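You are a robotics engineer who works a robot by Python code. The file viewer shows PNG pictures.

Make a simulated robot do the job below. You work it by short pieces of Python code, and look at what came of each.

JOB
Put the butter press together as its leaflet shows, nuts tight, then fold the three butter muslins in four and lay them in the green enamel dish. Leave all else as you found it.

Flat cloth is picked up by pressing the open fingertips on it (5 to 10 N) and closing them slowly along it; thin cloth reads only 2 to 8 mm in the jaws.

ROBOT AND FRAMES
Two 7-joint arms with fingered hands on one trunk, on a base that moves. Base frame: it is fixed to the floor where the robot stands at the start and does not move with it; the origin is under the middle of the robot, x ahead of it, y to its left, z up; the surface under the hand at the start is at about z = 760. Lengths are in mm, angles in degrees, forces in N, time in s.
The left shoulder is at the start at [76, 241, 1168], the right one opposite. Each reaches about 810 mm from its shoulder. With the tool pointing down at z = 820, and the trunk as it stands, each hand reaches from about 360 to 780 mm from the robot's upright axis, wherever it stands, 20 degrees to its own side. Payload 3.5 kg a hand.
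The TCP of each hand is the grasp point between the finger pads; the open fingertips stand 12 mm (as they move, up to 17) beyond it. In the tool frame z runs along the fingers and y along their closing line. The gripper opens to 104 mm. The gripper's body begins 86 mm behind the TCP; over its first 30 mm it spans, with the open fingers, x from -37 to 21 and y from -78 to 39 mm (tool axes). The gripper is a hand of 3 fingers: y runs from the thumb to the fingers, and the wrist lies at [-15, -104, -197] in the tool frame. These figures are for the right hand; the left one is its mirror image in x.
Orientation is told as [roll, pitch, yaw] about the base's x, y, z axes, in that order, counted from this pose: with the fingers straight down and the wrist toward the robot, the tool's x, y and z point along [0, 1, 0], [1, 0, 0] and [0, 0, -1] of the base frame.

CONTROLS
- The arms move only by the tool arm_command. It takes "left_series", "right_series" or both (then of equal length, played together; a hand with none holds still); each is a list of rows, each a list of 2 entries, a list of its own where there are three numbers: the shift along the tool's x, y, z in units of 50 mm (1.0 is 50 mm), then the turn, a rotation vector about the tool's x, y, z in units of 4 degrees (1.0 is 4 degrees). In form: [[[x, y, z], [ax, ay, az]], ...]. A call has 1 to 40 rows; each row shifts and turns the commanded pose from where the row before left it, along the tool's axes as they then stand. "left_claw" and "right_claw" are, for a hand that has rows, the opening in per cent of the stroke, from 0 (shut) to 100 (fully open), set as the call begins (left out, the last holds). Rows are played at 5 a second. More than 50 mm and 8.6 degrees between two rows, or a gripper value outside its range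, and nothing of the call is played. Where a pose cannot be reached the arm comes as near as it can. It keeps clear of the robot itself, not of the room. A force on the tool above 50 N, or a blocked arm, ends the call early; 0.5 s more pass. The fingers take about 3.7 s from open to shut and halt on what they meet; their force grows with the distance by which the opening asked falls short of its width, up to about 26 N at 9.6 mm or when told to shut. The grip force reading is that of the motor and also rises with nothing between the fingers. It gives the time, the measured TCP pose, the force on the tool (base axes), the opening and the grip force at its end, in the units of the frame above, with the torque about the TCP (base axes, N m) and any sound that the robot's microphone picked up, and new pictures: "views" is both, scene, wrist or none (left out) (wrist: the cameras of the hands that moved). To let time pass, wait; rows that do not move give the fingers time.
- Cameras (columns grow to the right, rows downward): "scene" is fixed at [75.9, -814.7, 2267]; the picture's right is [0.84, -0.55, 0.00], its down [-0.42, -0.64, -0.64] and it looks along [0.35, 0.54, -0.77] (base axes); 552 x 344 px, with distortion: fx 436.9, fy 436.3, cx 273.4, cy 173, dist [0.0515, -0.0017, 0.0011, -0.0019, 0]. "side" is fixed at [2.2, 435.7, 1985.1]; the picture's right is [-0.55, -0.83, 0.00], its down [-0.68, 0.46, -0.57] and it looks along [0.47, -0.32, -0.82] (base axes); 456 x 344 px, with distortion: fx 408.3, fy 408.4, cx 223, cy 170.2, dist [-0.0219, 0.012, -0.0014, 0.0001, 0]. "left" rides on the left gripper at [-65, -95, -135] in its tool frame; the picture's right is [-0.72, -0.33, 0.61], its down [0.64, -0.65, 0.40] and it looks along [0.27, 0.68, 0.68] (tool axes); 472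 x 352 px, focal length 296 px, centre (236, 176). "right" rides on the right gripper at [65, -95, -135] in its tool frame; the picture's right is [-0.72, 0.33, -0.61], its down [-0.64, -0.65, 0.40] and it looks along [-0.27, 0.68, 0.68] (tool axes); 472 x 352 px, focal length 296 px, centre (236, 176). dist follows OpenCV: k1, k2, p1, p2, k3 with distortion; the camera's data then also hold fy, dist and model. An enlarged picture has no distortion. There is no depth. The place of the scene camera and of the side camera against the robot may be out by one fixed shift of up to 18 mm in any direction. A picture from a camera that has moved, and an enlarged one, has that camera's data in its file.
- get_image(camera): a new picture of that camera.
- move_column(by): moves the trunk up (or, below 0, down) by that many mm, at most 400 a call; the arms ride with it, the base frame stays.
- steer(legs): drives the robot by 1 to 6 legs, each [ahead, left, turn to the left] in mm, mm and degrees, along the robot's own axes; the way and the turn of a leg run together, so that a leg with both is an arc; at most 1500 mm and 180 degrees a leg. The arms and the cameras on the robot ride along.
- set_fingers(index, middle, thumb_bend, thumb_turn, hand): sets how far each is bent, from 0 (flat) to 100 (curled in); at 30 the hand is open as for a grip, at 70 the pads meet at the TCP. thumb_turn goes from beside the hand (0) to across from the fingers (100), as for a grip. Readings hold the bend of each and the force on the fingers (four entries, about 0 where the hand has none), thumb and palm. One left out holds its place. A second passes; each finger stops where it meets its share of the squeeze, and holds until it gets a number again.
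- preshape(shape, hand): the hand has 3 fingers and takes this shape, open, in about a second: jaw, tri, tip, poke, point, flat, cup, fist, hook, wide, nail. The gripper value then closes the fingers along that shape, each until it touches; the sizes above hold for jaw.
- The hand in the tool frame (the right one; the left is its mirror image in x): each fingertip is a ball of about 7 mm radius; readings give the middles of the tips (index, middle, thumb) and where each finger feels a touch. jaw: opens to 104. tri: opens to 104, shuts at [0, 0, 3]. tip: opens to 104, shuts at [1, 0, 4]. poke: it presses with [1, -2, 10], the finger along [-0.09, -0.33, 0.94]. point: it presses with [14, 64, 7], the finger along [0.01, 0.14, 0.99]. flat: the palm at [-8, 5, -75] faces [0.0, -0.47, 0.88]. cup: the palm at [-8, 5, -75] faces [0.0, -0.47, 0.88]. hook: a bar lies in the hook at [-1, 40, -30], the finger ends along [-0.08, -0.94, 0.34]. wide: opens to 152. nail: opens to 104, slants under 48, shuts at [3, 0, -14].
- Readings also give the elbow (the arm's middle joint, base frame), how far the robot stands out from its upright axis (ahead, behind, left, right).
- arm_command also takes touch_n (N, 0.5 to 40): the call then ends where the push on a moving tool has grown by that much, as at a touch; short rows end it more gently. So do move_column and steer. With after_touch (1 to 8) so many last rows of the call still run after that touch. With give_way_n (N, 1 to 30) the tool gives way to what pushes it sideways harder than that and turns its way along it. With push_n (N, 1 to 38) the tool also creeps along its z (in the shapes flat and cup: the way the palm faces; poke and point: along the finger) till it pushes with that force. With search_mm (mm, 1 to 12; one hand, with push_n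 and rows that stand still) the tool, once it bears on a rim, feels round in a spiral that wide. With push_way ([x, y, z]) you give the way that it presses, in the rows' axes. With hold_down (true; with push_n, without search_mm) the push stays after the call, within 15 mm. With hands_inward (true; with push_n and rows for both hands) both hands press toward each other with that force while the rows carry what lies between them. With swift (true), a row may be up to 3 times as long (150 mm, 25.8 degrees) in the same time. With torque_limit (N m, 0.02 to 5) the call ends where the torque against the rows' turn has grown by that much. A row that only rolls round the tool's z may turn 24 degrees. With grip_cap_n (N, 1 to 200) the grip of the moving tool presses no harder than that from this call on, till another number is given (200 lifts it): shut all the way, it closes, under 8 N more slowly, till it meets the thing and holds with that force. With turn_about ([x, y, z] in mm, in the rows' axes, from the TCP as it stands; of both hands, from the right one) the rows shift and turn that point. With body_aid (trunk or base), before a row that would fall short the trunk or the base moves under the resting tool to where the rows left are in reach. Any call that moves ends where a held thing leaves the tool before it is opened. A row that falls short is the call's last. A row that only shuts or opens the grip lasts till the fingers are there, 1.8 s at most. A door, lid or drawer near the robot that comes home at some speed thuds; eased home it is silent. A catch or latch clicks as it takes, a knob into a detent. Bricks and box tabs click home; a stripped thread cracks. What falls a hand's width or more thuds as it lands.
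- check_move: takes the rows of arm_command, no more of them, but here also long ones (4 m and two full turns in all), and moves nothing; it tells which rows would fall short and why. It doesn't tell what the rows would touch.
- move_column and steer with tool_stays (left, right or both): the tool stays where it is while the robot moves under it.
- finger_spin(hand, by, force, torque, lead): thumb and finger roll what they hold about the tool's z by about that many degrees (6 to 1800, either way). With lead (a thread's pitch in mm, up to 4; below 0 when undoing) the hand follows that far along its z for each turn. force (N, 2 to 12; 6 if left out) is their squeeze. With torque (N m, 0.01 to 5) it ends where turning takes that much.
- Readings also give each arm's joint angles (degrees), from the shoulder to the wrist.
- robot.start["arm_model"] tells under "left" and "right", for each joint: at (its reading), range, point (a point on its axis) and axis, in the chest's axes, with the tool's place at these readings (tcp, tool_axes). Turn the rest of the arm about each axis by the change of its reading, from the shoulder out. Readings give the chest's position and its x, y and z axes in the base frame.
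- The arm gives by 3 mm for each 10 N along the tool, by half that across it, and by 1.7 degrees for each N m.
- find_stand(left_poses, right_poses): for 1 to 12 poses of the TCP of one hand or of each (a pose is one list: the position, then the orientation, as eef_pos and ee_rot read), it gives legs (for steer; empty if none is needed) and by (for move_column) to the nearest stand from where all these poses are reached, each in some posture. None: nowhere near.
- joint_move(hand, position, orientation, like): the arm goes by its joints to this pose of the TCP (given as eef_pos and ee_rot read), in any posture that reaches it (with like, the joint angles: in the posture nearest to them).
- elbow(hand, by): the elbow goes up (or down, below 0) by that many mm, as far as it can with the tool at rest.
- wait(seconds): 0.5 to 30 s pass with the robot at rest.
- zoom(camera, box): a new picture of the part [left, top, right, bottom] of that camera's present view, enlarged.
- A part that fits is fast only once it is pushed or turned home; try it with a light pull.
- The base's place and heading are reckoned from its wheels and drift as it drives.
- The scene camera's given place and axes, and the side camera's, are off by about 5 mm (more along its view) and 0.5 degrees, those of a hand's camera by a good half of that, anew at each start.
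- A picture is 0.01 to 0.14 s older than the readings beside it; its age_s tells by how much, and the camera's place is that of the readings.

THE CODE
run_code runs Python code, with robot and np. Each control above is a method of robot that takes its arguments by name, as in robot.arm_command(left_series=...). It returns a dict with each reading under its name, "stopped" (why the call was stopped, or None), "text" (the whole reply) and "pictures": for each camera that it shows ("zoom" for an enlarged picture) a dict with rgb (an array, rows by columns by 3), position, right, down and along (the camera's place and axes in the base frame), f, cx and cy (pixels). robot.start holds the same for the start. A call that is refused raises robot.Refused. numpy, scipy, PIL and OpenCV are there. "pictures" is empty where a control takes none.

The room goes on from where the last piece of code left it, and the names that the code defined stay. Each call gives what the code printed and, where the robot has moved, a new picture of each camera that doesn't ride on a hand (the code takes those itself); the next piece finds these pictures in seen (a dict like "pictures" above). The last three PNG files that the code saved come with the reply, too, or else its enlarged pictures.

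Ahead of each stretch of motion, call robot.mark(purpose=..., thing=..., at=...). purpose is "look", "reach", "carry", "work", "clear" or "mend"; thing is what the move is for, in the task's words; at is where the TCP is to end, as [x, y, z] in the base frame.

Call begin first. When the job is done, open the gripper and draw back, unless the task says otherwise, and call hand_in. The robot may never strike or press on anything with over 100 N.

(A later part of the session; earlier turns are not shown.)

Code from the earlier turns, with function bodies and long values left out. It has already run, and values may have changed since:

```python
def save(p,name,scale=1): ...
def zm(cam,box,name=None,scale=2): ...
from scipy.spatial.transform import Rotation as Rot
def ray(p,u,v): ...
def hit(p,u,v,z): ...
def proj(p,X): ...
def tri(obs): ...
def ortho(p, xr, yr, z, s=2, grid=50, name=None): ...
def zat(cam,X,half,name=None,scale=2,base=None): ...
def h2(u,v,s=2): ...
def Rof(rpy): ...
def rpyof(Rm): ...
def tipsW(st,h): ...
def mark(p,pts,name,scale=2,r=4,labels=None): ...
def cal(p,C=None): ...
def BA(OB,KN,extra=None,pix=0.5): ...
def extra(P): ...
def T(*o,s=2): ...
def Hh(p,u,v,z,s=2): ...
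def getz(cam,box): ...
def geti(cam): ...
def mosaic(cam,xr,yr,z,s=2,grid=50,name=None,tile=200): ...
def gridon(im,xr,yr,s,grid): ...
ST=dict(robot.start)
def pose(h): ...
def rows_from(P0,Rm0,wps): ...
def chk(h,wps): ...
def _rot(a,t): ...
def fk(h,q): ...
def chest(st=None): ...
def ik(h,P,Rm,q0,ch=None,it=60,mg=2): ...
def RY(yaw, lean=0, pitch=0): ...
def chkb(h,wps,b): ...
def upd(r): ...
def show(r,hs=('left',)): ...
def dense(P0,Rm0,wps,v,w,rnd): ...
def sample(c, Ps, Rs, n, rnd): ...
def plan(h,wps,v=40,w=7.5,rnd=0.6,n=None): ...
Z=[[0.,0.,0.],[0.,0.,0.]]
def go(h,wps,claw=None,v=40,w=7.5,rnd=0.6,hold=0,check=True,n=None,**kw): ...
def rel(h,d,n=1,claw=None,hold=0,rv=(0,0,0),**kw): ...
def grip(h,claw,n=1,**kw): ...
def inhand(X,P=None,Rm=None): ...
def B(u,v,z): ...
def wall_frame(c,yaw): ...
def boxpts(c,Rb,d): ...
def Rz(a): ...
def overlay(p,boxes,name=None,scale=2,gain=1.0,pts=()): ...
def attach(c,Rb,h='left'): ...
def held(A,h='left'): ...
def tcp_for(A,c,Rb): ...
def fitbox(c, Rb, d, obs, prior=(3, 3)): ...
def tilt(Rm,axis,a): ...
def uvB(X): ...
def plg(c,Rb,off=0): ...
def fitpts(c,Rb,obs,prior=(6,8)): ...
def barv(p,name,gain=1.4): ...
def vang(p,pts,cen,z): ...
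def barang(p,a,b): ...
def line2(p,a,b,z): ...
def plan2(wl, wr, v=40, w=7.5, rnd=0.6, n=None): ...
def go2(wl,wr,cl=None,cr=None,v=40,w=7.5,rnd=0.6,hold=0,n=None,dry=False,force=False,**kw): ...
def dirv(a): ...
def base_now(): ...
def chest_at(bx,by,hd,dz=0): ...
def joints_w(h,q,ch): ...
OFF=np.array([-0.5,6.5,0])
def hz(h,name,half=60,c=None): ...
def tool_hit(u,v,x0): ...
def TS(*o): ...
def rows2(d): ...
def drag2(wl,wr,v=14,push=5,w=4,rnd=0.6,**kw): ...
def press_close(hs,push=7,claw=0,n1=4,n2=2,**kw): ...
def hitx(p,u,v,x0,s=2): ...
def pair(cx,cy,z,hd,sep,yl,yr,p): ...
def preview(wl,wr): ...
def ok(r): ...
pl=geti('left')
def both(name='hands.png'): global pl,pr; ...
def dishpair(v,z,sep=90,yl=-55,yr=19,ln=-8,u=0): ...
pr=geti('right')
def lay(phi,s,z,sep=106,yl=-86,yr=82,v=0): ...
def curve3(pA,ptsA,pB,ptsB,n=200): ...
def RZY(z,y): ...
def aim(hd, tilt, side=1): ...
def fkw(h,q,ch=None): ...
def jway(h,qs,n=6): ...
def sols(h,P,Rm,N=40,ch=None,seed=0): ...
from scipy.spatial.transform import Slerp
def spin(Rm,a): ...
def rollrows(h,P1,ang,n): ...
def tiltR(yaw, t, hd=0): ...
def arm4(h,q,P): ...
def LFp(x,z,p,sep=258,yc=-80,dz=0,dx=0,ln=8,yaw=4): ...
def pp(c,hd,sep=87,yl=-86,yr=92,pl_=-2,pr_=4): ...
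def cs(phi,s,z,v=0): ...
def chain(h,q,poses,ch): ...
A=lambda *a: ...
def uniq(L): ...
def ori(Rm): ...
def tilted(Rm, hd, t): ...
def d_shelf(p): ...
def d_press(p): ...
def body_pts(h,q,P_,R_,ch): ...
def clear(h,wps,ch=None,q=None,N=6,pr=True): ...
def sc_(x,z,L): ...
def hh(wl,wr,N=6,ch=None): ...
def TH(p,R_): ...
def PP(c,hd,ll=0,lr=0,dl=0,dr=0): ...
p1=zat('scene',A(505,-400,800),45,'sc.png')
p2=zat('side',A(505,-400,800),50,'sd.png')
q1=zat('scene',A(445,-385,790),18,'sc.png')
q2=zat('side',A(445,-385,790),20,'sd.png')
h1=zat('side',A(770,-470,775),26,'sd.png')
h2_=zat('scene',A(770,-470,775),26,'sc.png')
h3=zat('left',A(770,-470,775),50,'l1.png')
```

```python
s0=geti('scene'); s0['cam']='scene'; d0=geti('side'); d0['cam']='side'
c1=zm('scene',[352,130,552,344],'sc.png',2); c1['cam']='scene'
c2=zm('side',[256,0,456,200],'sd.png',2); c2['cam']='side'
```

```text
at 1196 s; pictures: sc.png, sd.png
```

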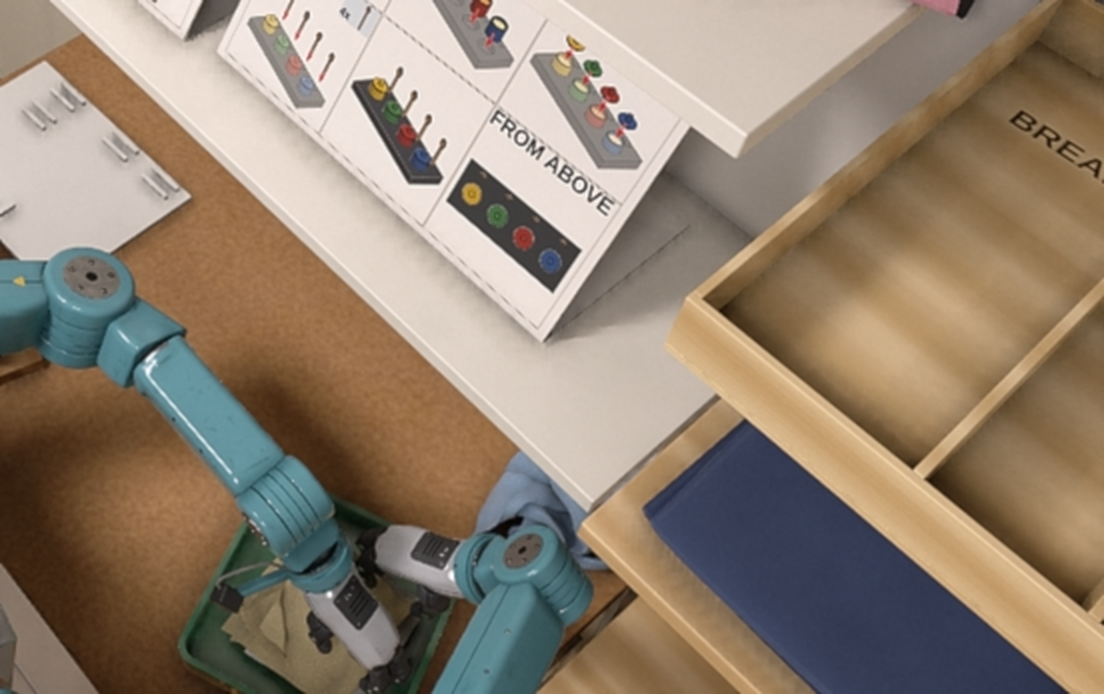

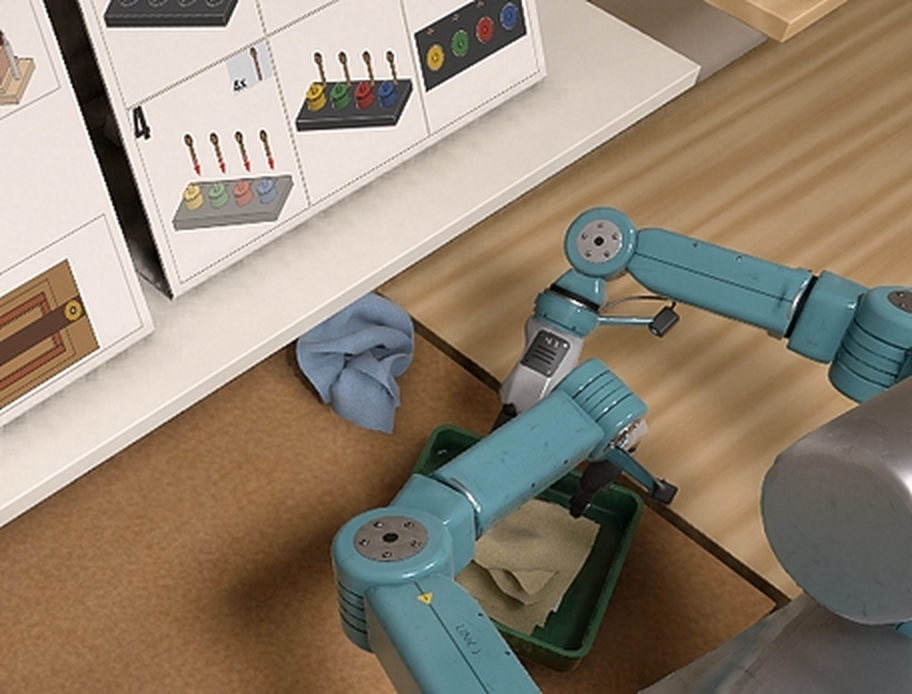

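```python
print('wood shelf',TS((c1,581,540),(c2,783,43)),'white shelf',TS((c1,590,512),(c2,697,82)))
print('A',Hh(h1,542,637,763).round()+OFF,'B',TS((h1,584,490),(h3,718,473)),'C',Hh(h1,204,483,763).round()+OFF)
Rl=RY(-72,0,8); thl=np.array(ST['left_fingertips'][2])
def THl(p,R_): return (np.array(p,float)-R_@thl,R_)
wl=[(A(478,-430,852),RY(-71,0,3)),THl((468,-357,822),Rl)]
wr=[(A(600,-450,872),RY(92,0,8)),(A(655,-470,862),RY(62,0,14))]
clear('left',wl); clear('right',wr); hh(wl,wr); go2(wl,wr,v=25,dry=True);
```

```text
wood shelf (array([ 552.9, -594.9, 1280.7]), array([0.8, 0.8])) white shelf (array([ 599.5, -570.6, 1226.3]), array([0., 0.]))
A [ 702.5 -417.5  763. ] B (array([ 727.7, -450.7,  765.2]), array([1.9, 1.9])) C [ 780.5 -383.5  763. ]
left {'err': (0.2, [479.0, -436.0, 852.0]), 'shelf': (132, 'wrist', [481.0, -462.0, 850.0]), 'press': (63, 'elbow', [476.0, -381.0, 828.0]), 'low': (74, 'knuckle', [476.0, -381.0, 828.0])} [ 73.  15. -89.  98.  49. -45.  21.]
right {'err': (0.1, [600.0, -450.0, 872.0]), 'shelf': (93, 'wrist', [600.0, -450.0, 872.0]), 'press': (443, 'finger', [571.0, -441.0, 854.0]), 'low': (99, 'knuckle', [571.0, -441.0, 854.0])} [ 72.  39. -67.  65. 112. -52. -60.]
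hand-hand (22, 'hand', 'hand', 0, np.float64(0.17))
ok 9 rows
at 1196 s; pictures: scene, side
```

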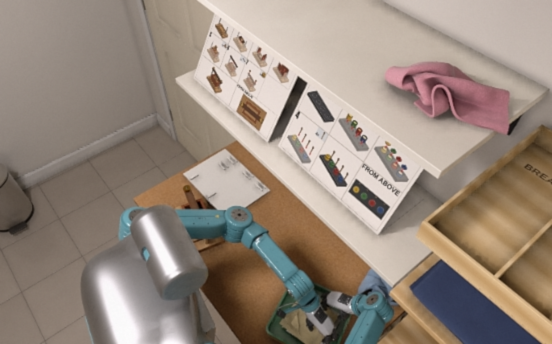

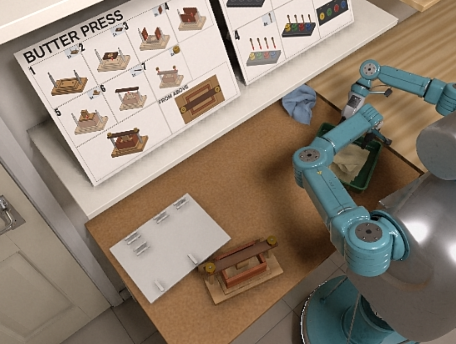

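```python
_ds=d_shelf
def d_shelf(p):
    d=np.array([max(0,550-0.094*(p[1]+595)-p[0]),max(0,p[1]+590),max(0,1272-p[2])])
    return min(_ds(p),float(np.linalg.norm(d)))
robot.mark(purpose='reach',thing='olive butter muslin',at=[476,-386,800])
r=go2(wl,wr,cl=36,cr=34,v=25,hold=1)
a=hz('left','l1.png',80,c=(468,-375,800))
b=zat('right',A(735,-435,775),70,'r1.png'); b['cam']='right'
q2=zat('side',A(465,-375,800),22,'sd.png'); q2['cam']='side'
P,Rm=pose('left')
for t in ST['left_fingertips']: print((P+Rm@np.array(t)).round(1))
```

```text
t 1198.4 stopped: None
left pos [474.4, -381.3, 827.9] rot [-0.2, -8.0, -71.6] F [-0.3, 0.3, -0.2] T [0.0, -0.06, 0.02] gap 35.5 gf 0.1 tips [[-7.0, 26.2, 4.2], [10.8, 26.4, 4.1], [-0.1, -25.8, 2.5]] ff [0.0, 0.0, 0.0, 0.0, 0.0, 0.0] q [72.9, 14.6, -88.9, 98.0, 48.9, -45.0, 21.7]
right pos [654.9, -470.3, 861.9] rot [0.2, -13.8, 62.2] F [-0.1, 0.0, -0.2] T [0.03, -0.03, 0.0] gap 36.2 gf 0.1 tips [[6.3, 24.7, 4.7], [-10.7, 24.8, 4.2], [-0.3, -26.1, 2.7]] ff [0.0, 0.0, 0.0, 0.1, 0.1, 0.0] q [72.6, 39.1, -67.5, 64.2, 112.0, -52.6, -60.0]
left joints allow a turn about the tool's z of: [100.0, -130.0] | right joints allow a turn about the tool's z of: [20.0, -30.0]
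elbows [407.0, 24.0, 1031.0] [329.0, -672.0, 1061.0]
[ 476.1 -408.7  827.4]
[ 493.1 -403.2  827.5]
[ 466.3 -357.4  821.8]
at 1198 s; pictures: scene, side, l1.png, r1.png, sd.png
```

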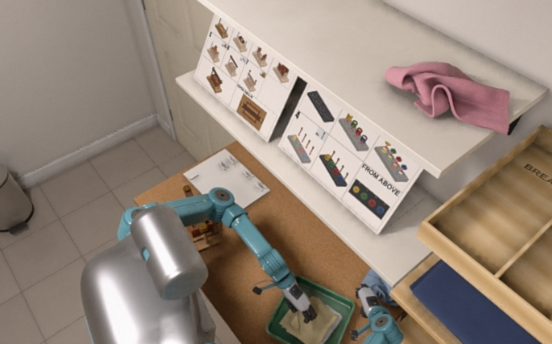

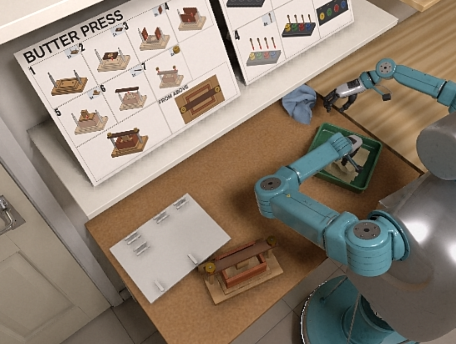

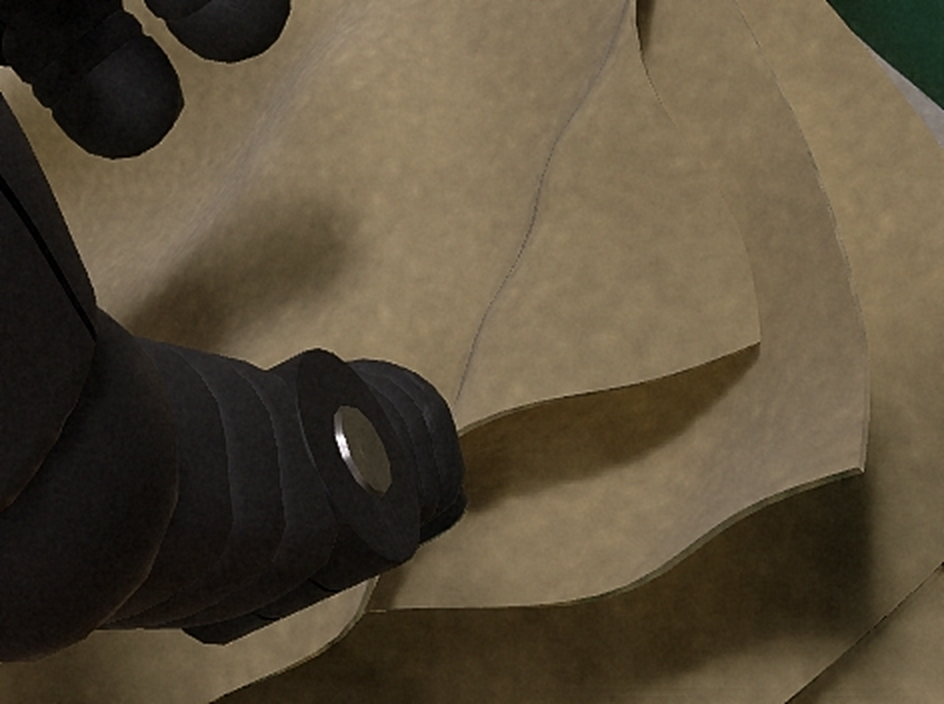

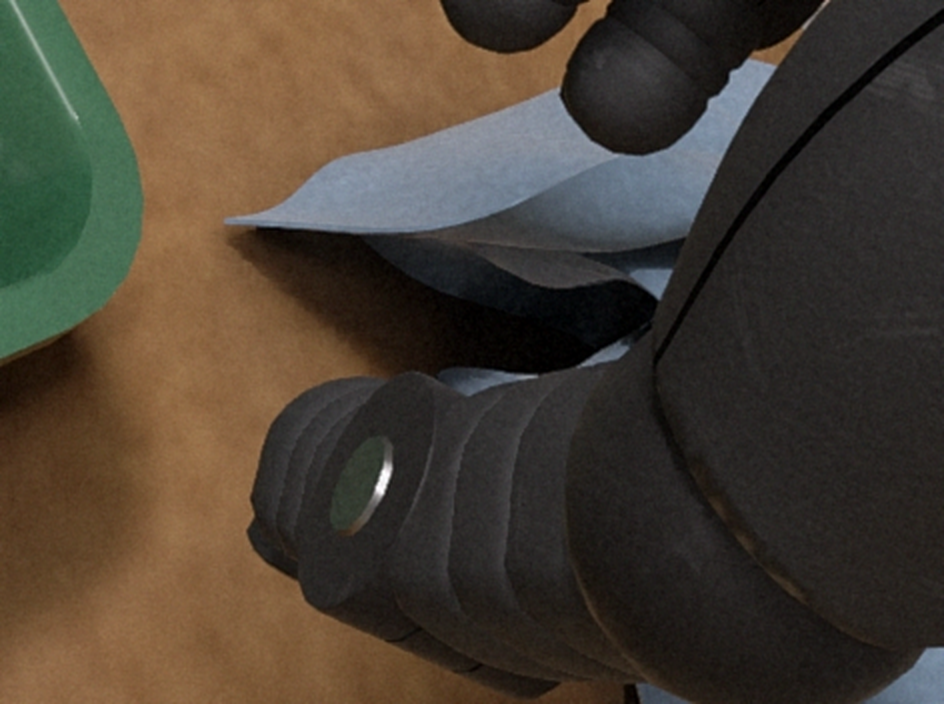

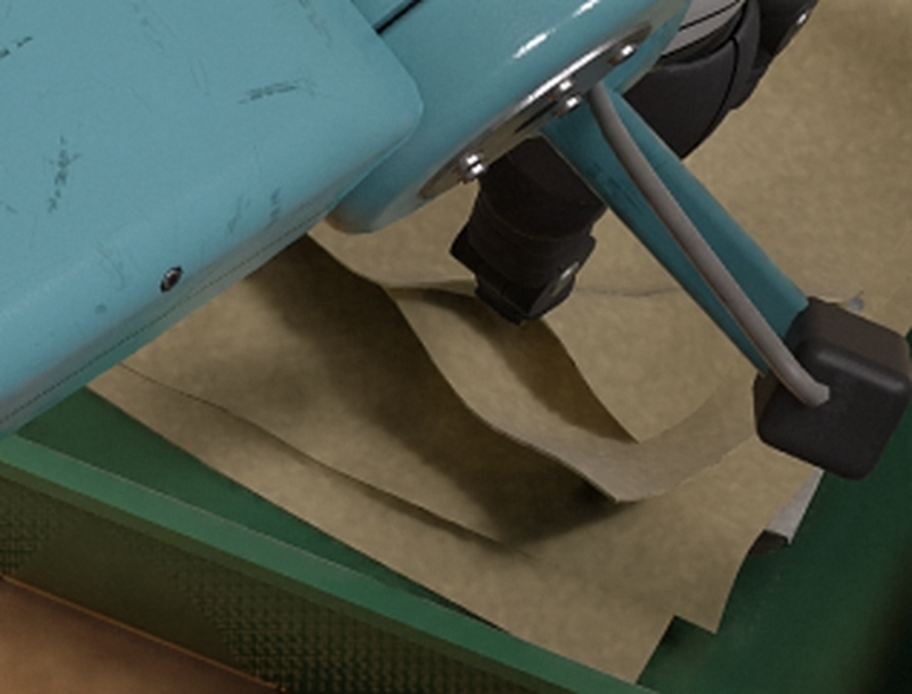

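```python
print('tip',TS((a,759,343),(q2,638,441)),'T_R',TS((a,863,468),(q2,617,500)))
curve3(q2,[(600,402),(570,360),(548,325)],a,[(759,343),(690,368),(620,386),(540,402),(500,414),(462,433)])
for uv,z in [((500,414),802),((462,433),803),((620,386),796),((460,608),790),((600,598),790),((368,610),793)]: print(uv,Hh(a,*uv,z).round(1))
```

```text
tip (array([ 437.1, -365.8,  802.5]), array([0.4, 0.4])) T_R (array([ 428. , -349.9,  809.3]), array([0.1, 0.1]))
(600, 402) -> [655. 377.] [ 445.7 -363.9  805.8] 0.0
(570, 360) -> [559. 398.] [ 453.1 -362.2  810.8] 0.0
(548, 325) -> [466. 431.] [ 456.1 -356.3  822.1] 0.0
(500, 414) [ 464.4 -366.8  802. ]
(462, 433) [ 468.3 -365.6  803. ]
(620, 386) [ 454.1 -368.8  796. ]
(460, 608) [ 478.6 -354.1  790. ]
(600, 598) [ 462.7 -351.8  790. ]
(368, 610) [ 487.8 -355.   793. ]
at 1198 s; pictures: none, as the robot has not moved
```

```python
Rl=RY(-72,0,9)
wl=[THl((463,-354,806),Rl),THl((463,-354,795),Rl),THl((465,-360,794.5),Rl),THl((467,-368,794.5),Rl)]
r=go('left',wl,v=9,rnd=0.4)
r=upd(robot.arm_command(left_series=[Z]*9,left_claw=0,grip_cap_n=8)); show(r)
a=hz('left','l1.png',90,c=(465,-380,800))
q1=zat('scene',A(455,-380,795),22,'sc.png'); q1['cam']='scene'
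```

```text
t 1200.1 stopped: None
left pos [475.7, -391.4, 801.0] rot [0.0, -8.9, -72.2] F [-0.5, 0.8, -0.5] T [-0.09, -0.1, 0.06] gap 35.5 gf 0.1 tips [[-7.0, 26.2, 4.2], [10.8, 26.4, 4.1], [-0.1, -25.8, 2.5]] ff [0.1, 0.1, 0.0, 0.0, 0.0, 0.1] q [69.9, 12.6, -90.0, 93.2, 46.9, -41.2, 19.7]
left joints allow a turn about the tool's z of: [90.0, -100.0]
t 1203.7 stopped: None
left pos [475.8, -391.3, 801.1] rot [0.0, -8.9, -72.2] F [-0.5, 1.2, -0.6] T [-0.14, -0.09, 0.05] gap 0.0 gf 8.0 tips [[-6.1, 2.2, 3.5], [11.0, 0.1, 3.8], [-0.5, -8.3, 4.6]] ff [0.0, 0.0, 0.0, 0.0, 0.0, 0.0] q [69.9, 12.6, -90.0, 93.3, 46.8, -41.2, 19.8]
left_mean force: [-0.45, 0.92, -0.58] | right_mean force: [-0.13, 0.1, -0.17] | left joints allow a turn about the tool's z of: [90.0, -100.0]
at 1204 s; pictures: scene, side, l1.png, sc.png
```

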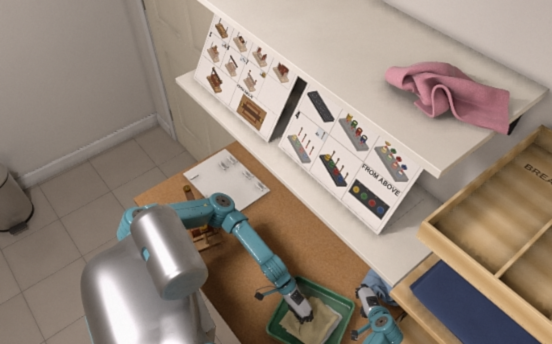

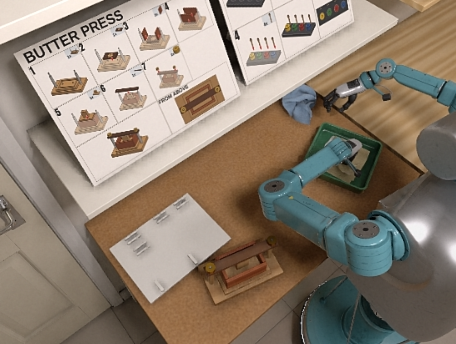

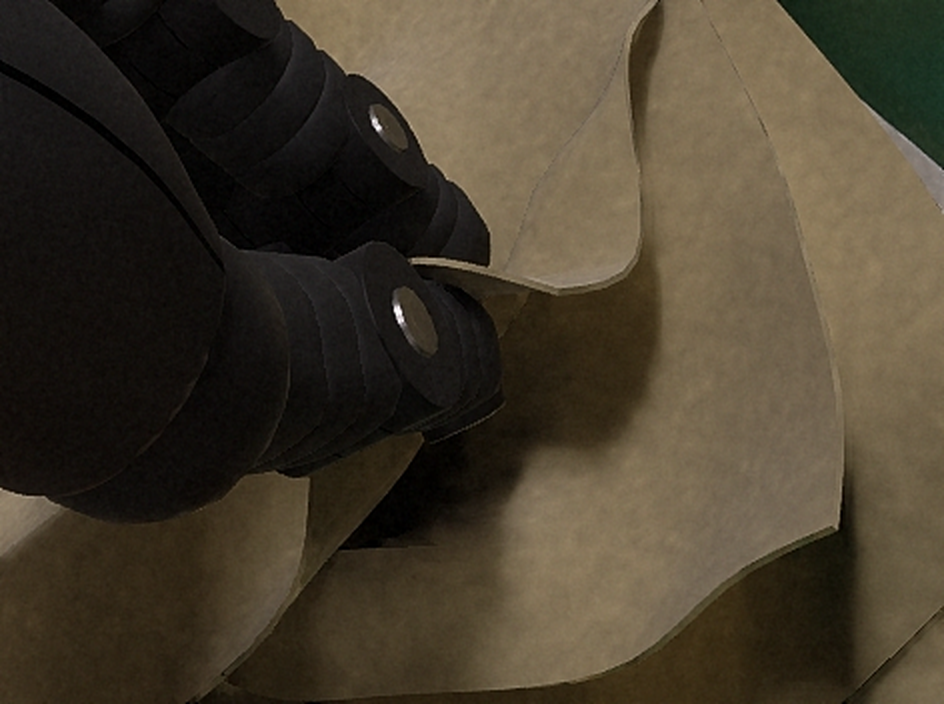

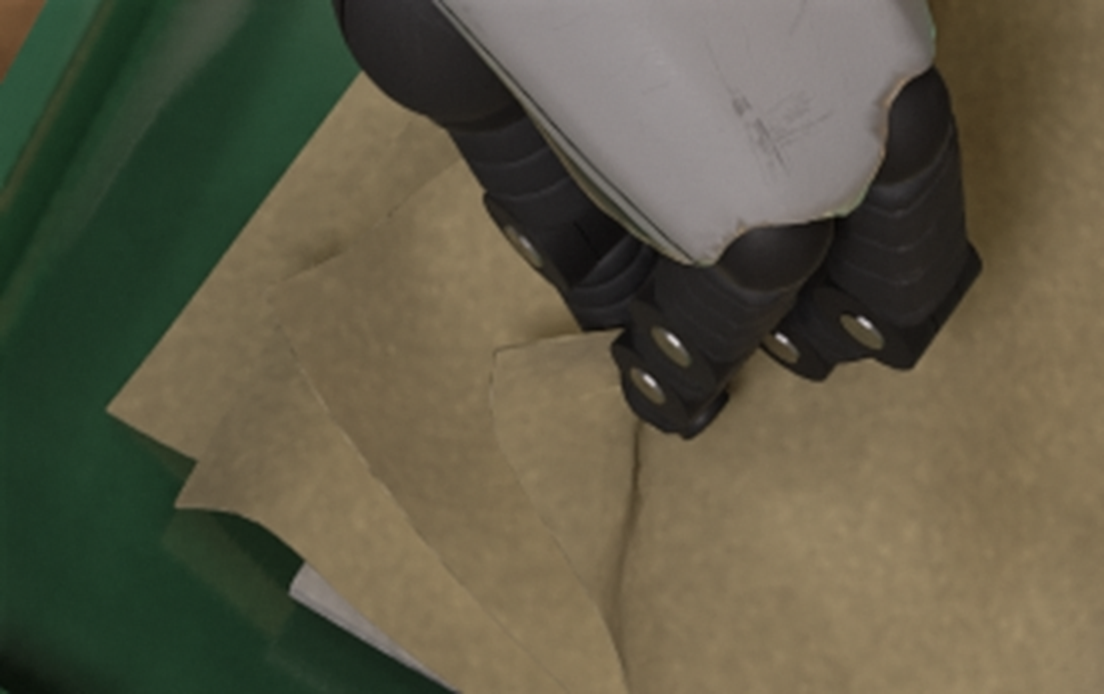

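```python
robot.mark(purpose='work',thing='olive butter muslin',at=[458,-371,804])
r=go('left',[(A(467,-381,806),Rl),(A(458,-371,804),Rl)],v=8,hold=1)
a=hz('left','l1.png',100,c=(445,-370,795))
q1=zat('scene',A(480,-400,795),36,'sc.png'); q1['cam']='scene'
q2=zat('side',A(500,-400,795),42,'sd.png'); q2['cam']='side'
```

```text
t 1205.3 stopped: None
left pos [457.3, -371.4, 804.3] rot [0.0, -8.9, -72.2] F [-0.4, -0.4, -0.5] T [0.06, -0.1, 0.04] gap 0.0 gf 8.4 tips [[-6.1, 2.2, 3.5], [11.0, 0.1, 3.8], [-0.5, -8.3, 4.6]] ff [0.0, 0.0, 0.0, 0.0, 0.2, 0.1] q [68.4, 16.9, -89.5, 100.7, 43.2, -43.6, 22.8]
left joints allow a turn about the tool's z of: [20.0, -100.0]
at 1205 s; pictures: scene, side, l1.png, sc.png, sd.png
```

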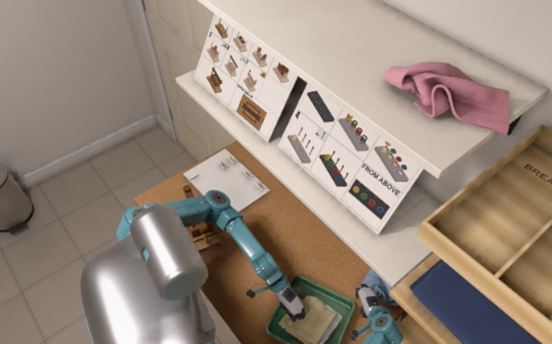

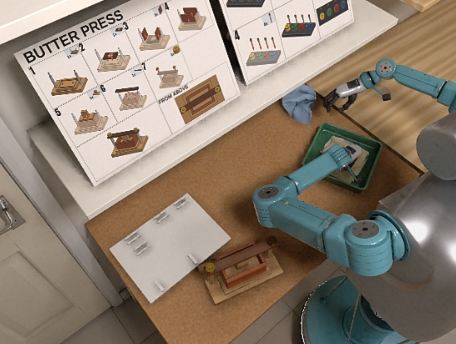

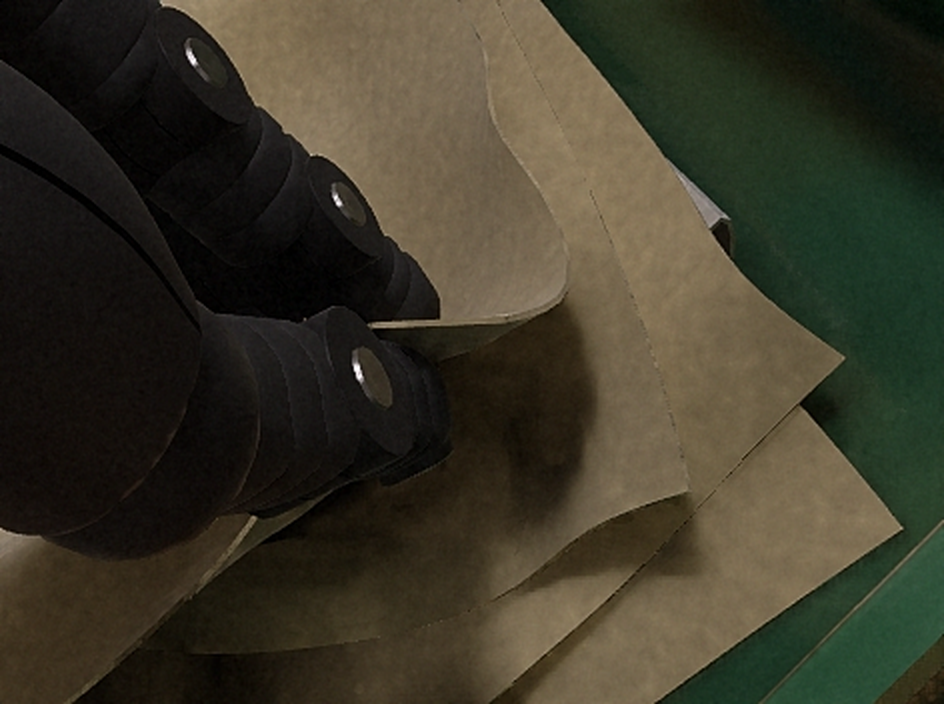

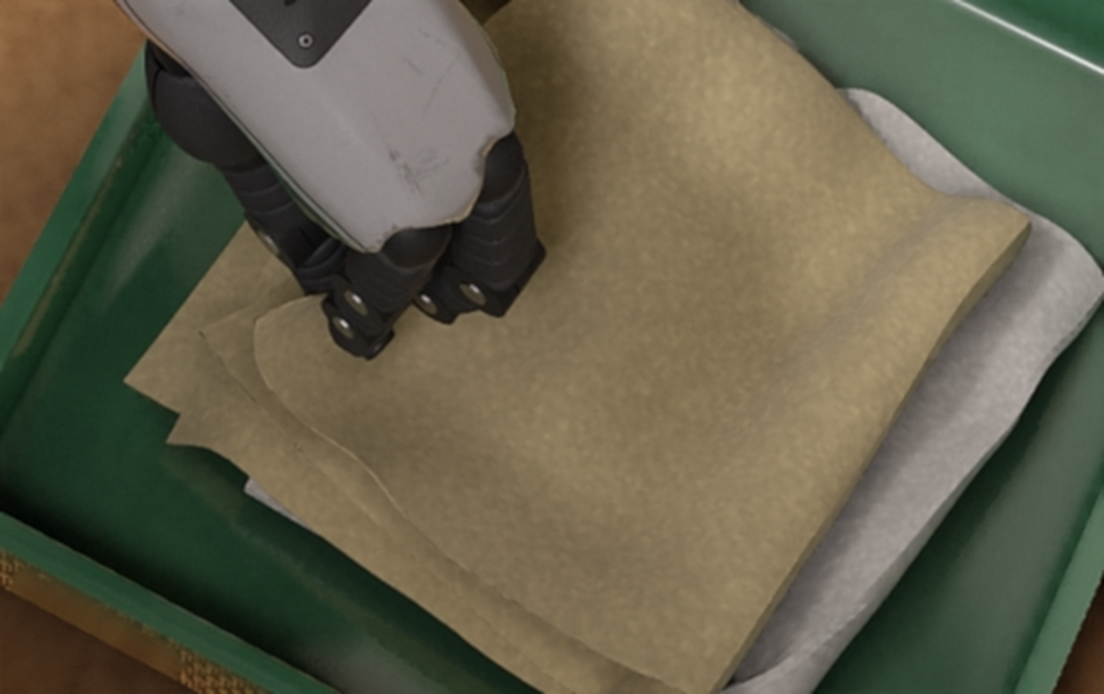

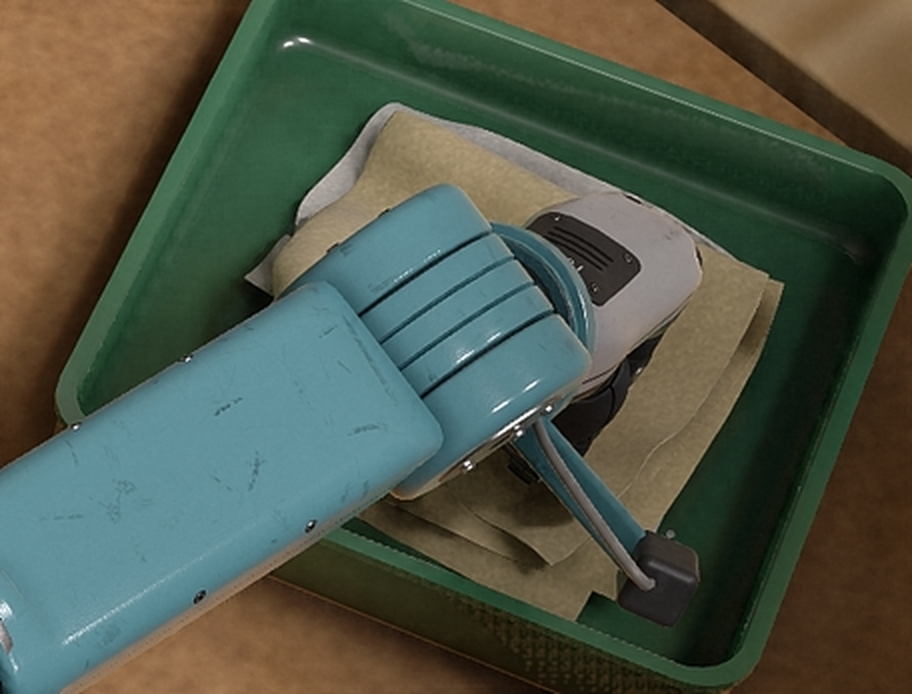

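```python
robot.mark(purpose='clear',thing='olive butter muslin',at=[470,-240,900])
wl=[(A(453,-360,805),Rl),(A(452,-355,825),Rl),(A(455,-330,870),RY(-74,0,12)),(A(465,-240,905),RY(-82,0,15))]
clear('left',wl)
rows=[Z]*4+plan('left',wl,v=22)
print(robot.check_move(left_series=rows)['text'].split('\n')[0])
r=upd(robot.arm_command(left_series=rows,left_claw=34,grip_cap_n=12)); show(r)
q1=zat('scene',A(490,-400,795),40,'sc.png'); q1['cam']='scene'
q2=zat('side',A(500,-400,795),42,'sd.png'); q2['cam']='side'
b=zat('right',A(725,-432,778),45,'r1.png'); b['cam']='right'
```

```text
left {'err': (0.1, [455.0, -330.0, 870.0]), 'shelf': (103, 'wrist', [465.0, -240.0, 905.0]), 'press': (38, 'elbow', [454.0, -362.0, 805.0]), 'low': (51, 'knuckle', [457.0, -370.0, 804.0])} [ 82.  46. -88. 119.  82. -35. -10.]
every row is in reach
t 1209.6 stopped: None
left pos [464.8, -240.0, 905.4] rot [0.1, -14.9, -81.7] F [-0.9, 0.1, -0.7] T [-0.03, -0.11, 0.08] gap 34.4 gf 0.1 tips [[-7.0, 25.3, 4.7], [10.3, 24.8, 5.0], [0.3, -25.1, 3.0]] ff [0.0, 0.0, 0.1, 0.0, 0.0, 0.1] q [82.6, 46.2, -89.2, 119.4, 81.0, -34.3, -8.5]
left joints allow a turn about the tool's z of: [180.0, -150.0]
at 1210 s; pictures: scene, side, sc.png, sd.png, r1.png
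```

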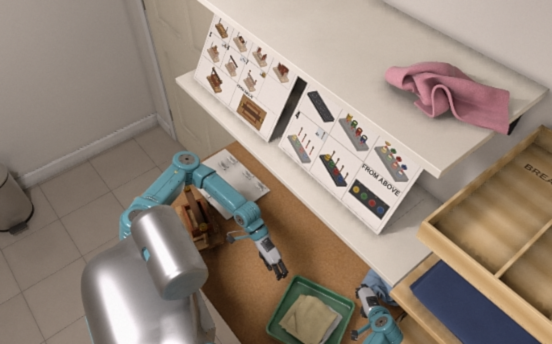

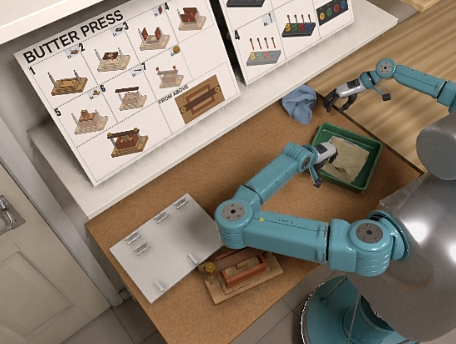

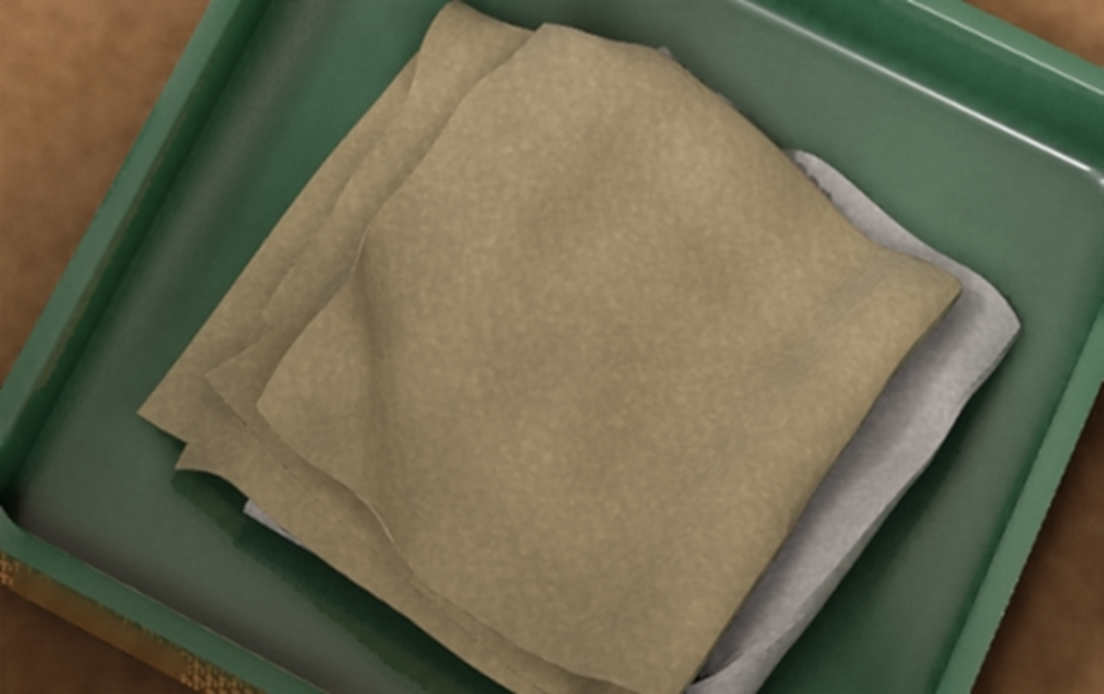

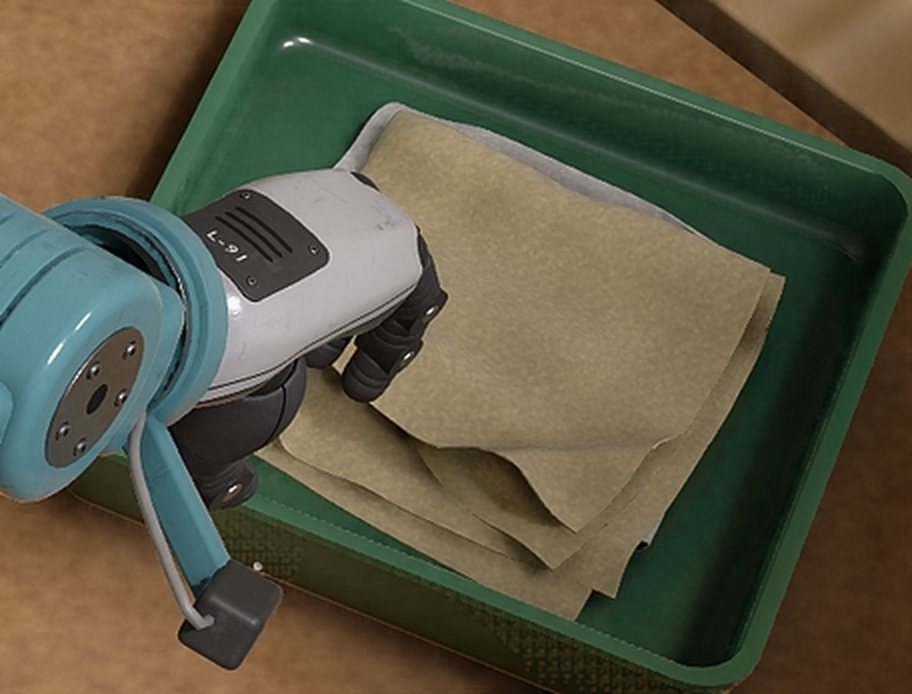

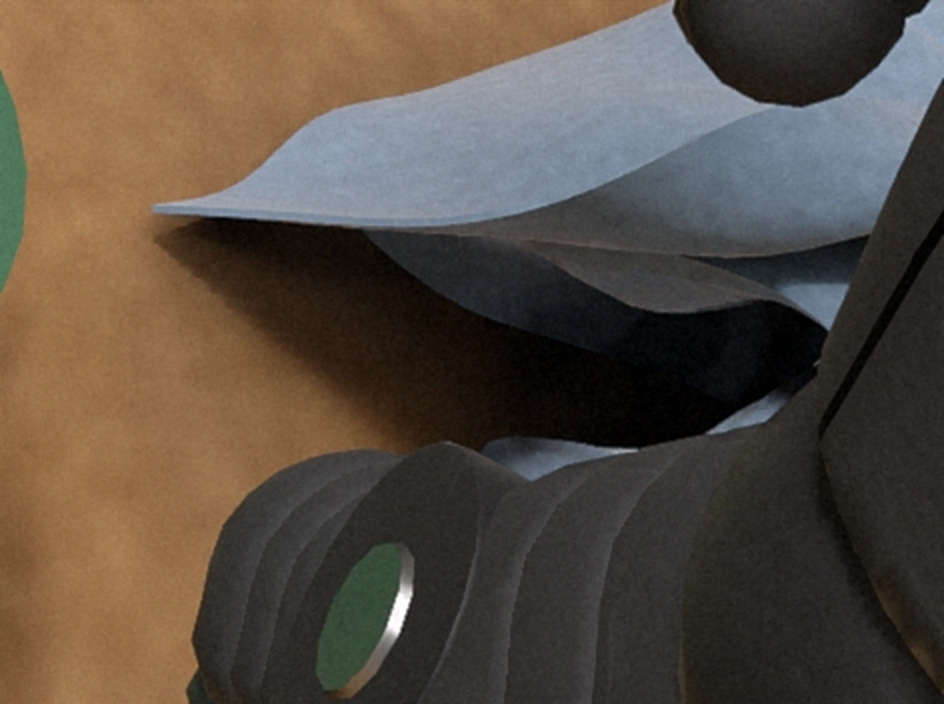

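```python
for n_,a_,b_ in [('B_R',(256,405),(576,530)),('T_R',(205,376),(552,568)),('T_L',(137,412),(574,622)),('B_L',(176,469),(611,597))]:
    print(n_,TS((q1,*a_),(q2,*b_)))
h1=zat('side',A(730,-435,778),16,'sd.png'); h1['cam']='side'
h2_=zat('scene',A(730,-435,778),18,'sc.png'); h2_['cam']='scene'
```

```text
B_R (array([ 432. , -369.7,  784.1]), array([0.3, 0.3]))
T_R (array([ 426.7, -355.6,  780. ]), array([0.4, 0.4]))
T_L (array([ 409.5, -351.6,  772.9]), array([0.6, 0.6]))
B_L (array([ 409.8, -368.5,  772.7]), array([0.8, 0.8]))
at 1210 s; pictures: sd.png, sc.png
```

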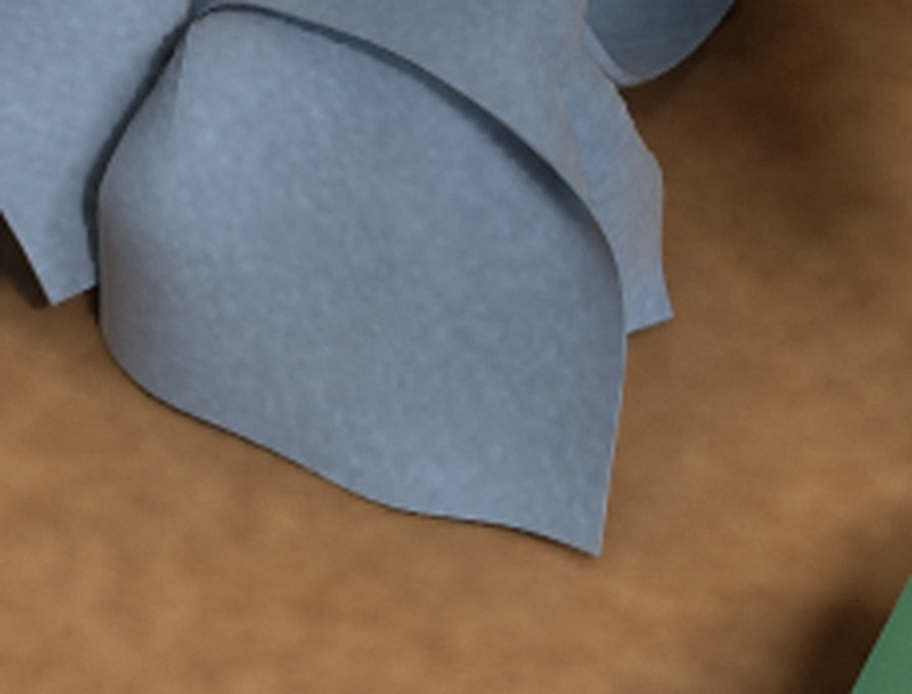

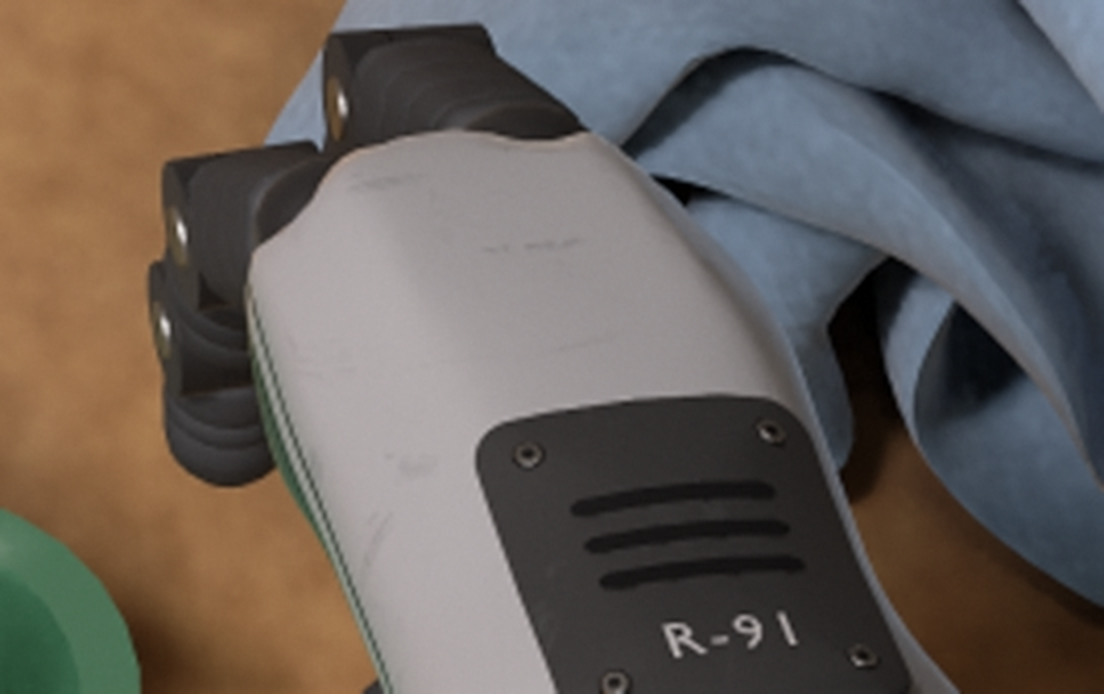

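```python
print('tip',TS((b,153,208),(h1,599,556)))
curve3(b,[(250,215),(350,220),(450,222),(520,214),(600,187),(700,138)],h1,[(599,556),(612,450),(625,350),(620,280),(590,215),(520,135),(420,68),(300,15),(230,4)])
print('other edge'); curve3(h1,[(510,527),(400,510),(280,455),(160,400)],b,[(153,208),(225,190),(265,160),(330,110),(430,90),(560,45),(670,3)])
```

```text
tip (array([ 700.6, -415.3,  766.8]), array([0.7, 0.7]))
(250, 215) -> [609. 474.] [ 705.3 -419.4  775.6] 0.1
(350, 220) -> [618. 401.] [ 709.9 -423.1  784. ] 0.1
(450, 222) -> [624. 331.] [ 714.5 -426.3  791.9] 0.1
(520, 214) -> [621. 288.] [ 717.8 -427.4  797.1] 0.0
(600, 187) -> [602. 241.] [ 722.4 -426.6  802.8] 0.1
(700, 138) -> [563. 184.] [ 729.1 -423.9  809.7] 0.0
other edge
(510, 527) -> [224. 190.] [ 712.1 -409.9  764.4] 0.0
(400, 510) -> [299. 134.] [ 723.7 -400.3  762.7] 0.0
(280, 455) -> [422.  92.] [ 740.2 -392.2  763.9] 0.0
(160, 400) -> [535.  54.] [ 756.7 -384.1  764.9] 0.1
at 1210 s; pictures: none, as the robot has not moved
```

```python
tipA=A(700.6,-415.3,766.8); ea=A(39,23,-3); ea/=np.linalg.norm(ea); eb=A(17,-12,30); eb/=np.linalg.norm(eb)
nA=np.cross(eb,ea); nA/=np.linalg.norm(nA); print(nA,ea@eb)
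G=tipA+ea*14+eb*20; print(G)
for yw in (-62,-45,-30):
  for ln in (-30,-45,-60):
    for pt in (0,-15,-30):
        R_=RY(yw,ln,pt)
        w=[(A(670,-460,865),RY(20,-15,5)),(G-R_[:,2]*50,R_),(G-R_[:,2]*3,R_)]
        q=ST['right_joint angles']; P0,R0=pose('right'); emax=0
        for P1,R1 in w:
            sl=Slerp([0,1],Rot.from_matrix([R0,R1]))
            for t in np.linspace(0,1,7)[1:]:
                q,e,er,el=ik('right',P0+(P1-P0)*t,sl(t).as_matrix(),q,chest()); emax=max(emax,e)
            P0,R0=P1,R1
        print(yw,ln,pt,'n.y %.2f'%(nA@R_[:,1]),'a',np.round(R_.T@ea,2),'b',np.round(R_.T@eb,2),'err %.1f'%emax,q.round(0))
```

```text
[-0.4  0.7  0.5] 0.17927230451539558
[ 721.9 -414.8  782.3]
-62 -30 0 n.y -0.85 a [ 0.8 -0.   0.6] b [ 0.6  0.5 -0.6] err 0.2 [ 66.  14. -75.  64.  12. -72. 129.]
-62 -30 -15 n.y -0.94 a [0.8 0.1 0.6] b [ 0.6  0.3 -0.7] err 0.2 [ 71.  21. -78.  64.  33. -59. 120.]
-62 -30 -30 n.y -0.96 a [0.8 0.2 0.5] b [ 0.6  0.1 -0.8] err 0.1 [ 76.  23. -83.  55.  62. -46. 100.]
-62 -45 0 n.y -0.85 a [ 0.7 -0.   0.8] b [ 0.8  0.5 -0.4] err 0.2 [ 53.  17. -63.  71.  -8. -63. 136.]
-62 -45 -15 n.y -0.92 a [0.7 0.1 0.7] b [ 0.8  0.4 -0.5] err 0.2 [ 57.  25. -65.  73.  13. -49. 128.]
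-62 -45 -30 n.y -0.92 a [0.7 0.3 0.7] b [ 0.8  0.2 -0.6] err 0.1 [ 65.  29. -75.  65.  45. -33. 109.]
-62 -60 0 n.y -0.85 a [ 0.4 -0.   0.9] b [ 0.8  0.5 -0.2] err 0.2 [ 38.  11. -42.  71. -34. -47. 141.]
-62 -60 -15 n.y -0.89 a [0.4 0.2 0.9] b [ 0.8  0.4 -0.3] err 0.1 [ 39.  18. -41.  73.  -8. -33. 125.]
-62 -60 -30 n.y -0.87 a [0.4 0.4 0.8] b [ 0.8  0.3 -0.4] err 0.2 [ 49.  27. -54.  65.  33. -19. 103.]
-45 -30 0 n.y -0.81 a [0.8 0.2 0.5] b [ 0.5  0.6 -0.7] err 0.2 [ 67.  22. -77.  69.  17. -58. 116.]
-45 -30 -15 n.y -0.87 a [0.8 0.4 0.5] b [ 0.5  0.4 -0.8] err 0.1 [ 74.  24. -83.  61.  47. -46.  98.]
-45 -30 -30 n.y -0.87 a [0.8 0.5 0.3] b [ 0.5  0.1 -0.9] err 0.1 [ 77.  19. -84.  41.  85. -44.  62.]
-45 -45 0 n.y -0.81 a [0.6 0.2 0.7] b [ 0.7  0.6 -0.5] err 0.2 [ 53.  24. -62.  74.   1. -46. 122.]
-45 -45 -15 n.y -0.84 a [0.6 0.4 0.6] b [ 0.7  0.4 -0.6] err 0.2 [ 63.  29. -72.  67.  35. -32. 104.]
-45 -45 -30 n.y -0.80 a [0.6 0.6 0.5] b [ 0.7  0.2 -0.7] err 0.1 [ 71.  26. -80.  49.  94. -28.  53.]
-45 -60 0 n.y -0.81 a [0.4 0.2 0.9] b [ 0.8  0.6 -0.3] err 0.2 [ 37.  16. -37.  72. -13. -28. 117.]
-45 -60 -15 n.y -0.80 a [0.4 0.5 0.8] b [ 0.8  0.5 -0.5] err 0.2 [ 49.  26. -53.  65.  32. -16.  94.]
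-45 -60 -30 n.y -0.73 a [0.4 0.7 0.6] b [ 0.8  0.3 -0.6] err 0.1 [ 60.  25. -64.  46. 118. -23.  17.]
-30 -30 0 n.y -0.72 a [0.7 0.5 0.5] b [ 0.4  0.6 -0.7] err 0.2 [ 68.  26. -78.  68.  27. -44.  99.]
-30 -30 -15 n.y -0.76 a [0.7 0.6 0.3] b [ 0.4  0.4 -0.9] err 0.1 [ 76.  23. -86.  53.  69. -37.  68.]
-30 -30 -30 n.y -0.74 a [0.7 0.7 0.2] b [ 0.4  0.1 -0.9] err 13.9 [ 78.  10. -80.  20. 102. -51.  27.]
-30 -45 0 n.y -0.72 a [0.6 0.5 0.7] b [ 0.5  0.6 -0.6] err 0.2 [ 56.  28. -64.  69.  21. -30. 100.]
-30 -45 -15 n.y -0.71 a [0.6 0.7 0.5] b [ 0.5  0.4 -0.7] err 0.1 [ 70.  28. -81.  55.  83. -22.  56.]
-30 -45 -30 n.y -0.65 a [0.6 0.8 0.3] b [ 0.5  0.2 -0.8] err 6.4 [ 74.   7. -58.   7. 108. -50.   1.]
-30 -60 0 n.y -0.72 a [0.4 0.5 0.8] b [ 0.7  0.6 -0.5] err 0.2 [ 45.  24. -47.  64.  28. -13.  86.]
-30 -60 -15 n.y -0.67 a [0.4 0.7 0.6] b [ 0.7  0.4 -0.6] err 0.2 [ 58.  25. -62.  48. 117. -20.  10.]
-30 -60 -30 n.y -0.56 a [0.4 0.8 0.4] b [ 0.7  0.3 -0.7] err 23.9 [ 61.  14. -37.  26. 105. -49.  -3.]
at 1210 s; pictures: none, as the robot has not moved
```

```python
G=tipA+ea*13+eb*24; Rg=RY(-62,-46,-10); Pg=G-Rg[:,2]*3.5
print(G.round(1),Pg.round(1))
for t in ([6,21,4],[-11,21,4],[0,-22,3]): 
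    X=Pg+Rg@np.array(t,float); print(X.round(1),'off plane',round((X-tipA)@nA,1))
wr=[(A(668,-462,862),RY(15,-12,8)),(A(682,-445,845),RY(-35,-35,-4)),(Pg-Rg[:,2]*38,Rg)]
clear('right',wr+[(Pg,Rg)]); hh(None,wr); go2(None,wr+[(Pg,Rg)],v=30,w=8,dry=True);
```

```text
[ 722.9 -416.6  785.7] [ 721.  -418.3  788.1]
[ 738.9 -431.4  787.1] off plane -16.8
[ 728.5 -437.   774.9] off plane -23.2
[ 710.1 -399.   788.7] off plane 19.9
right {'err': (0.1, [721.0, -418.0, 788.0]), 'shelf': (114, 'wrist', [668.0, -462.0, 862.0]), 'press': (418, 'wrist', [721.0, -418.0, 788.0]), 'low': (17, 'hand', [721.0, -418.0, 788.0])} [ 56.  23. -65.  74.   5. -54. 133.]
hand-hand (102, 'finger', 'wrist', 2, np.float64(1.0))
ok 20 rows
at 1210 s; pictures: scene, side
```

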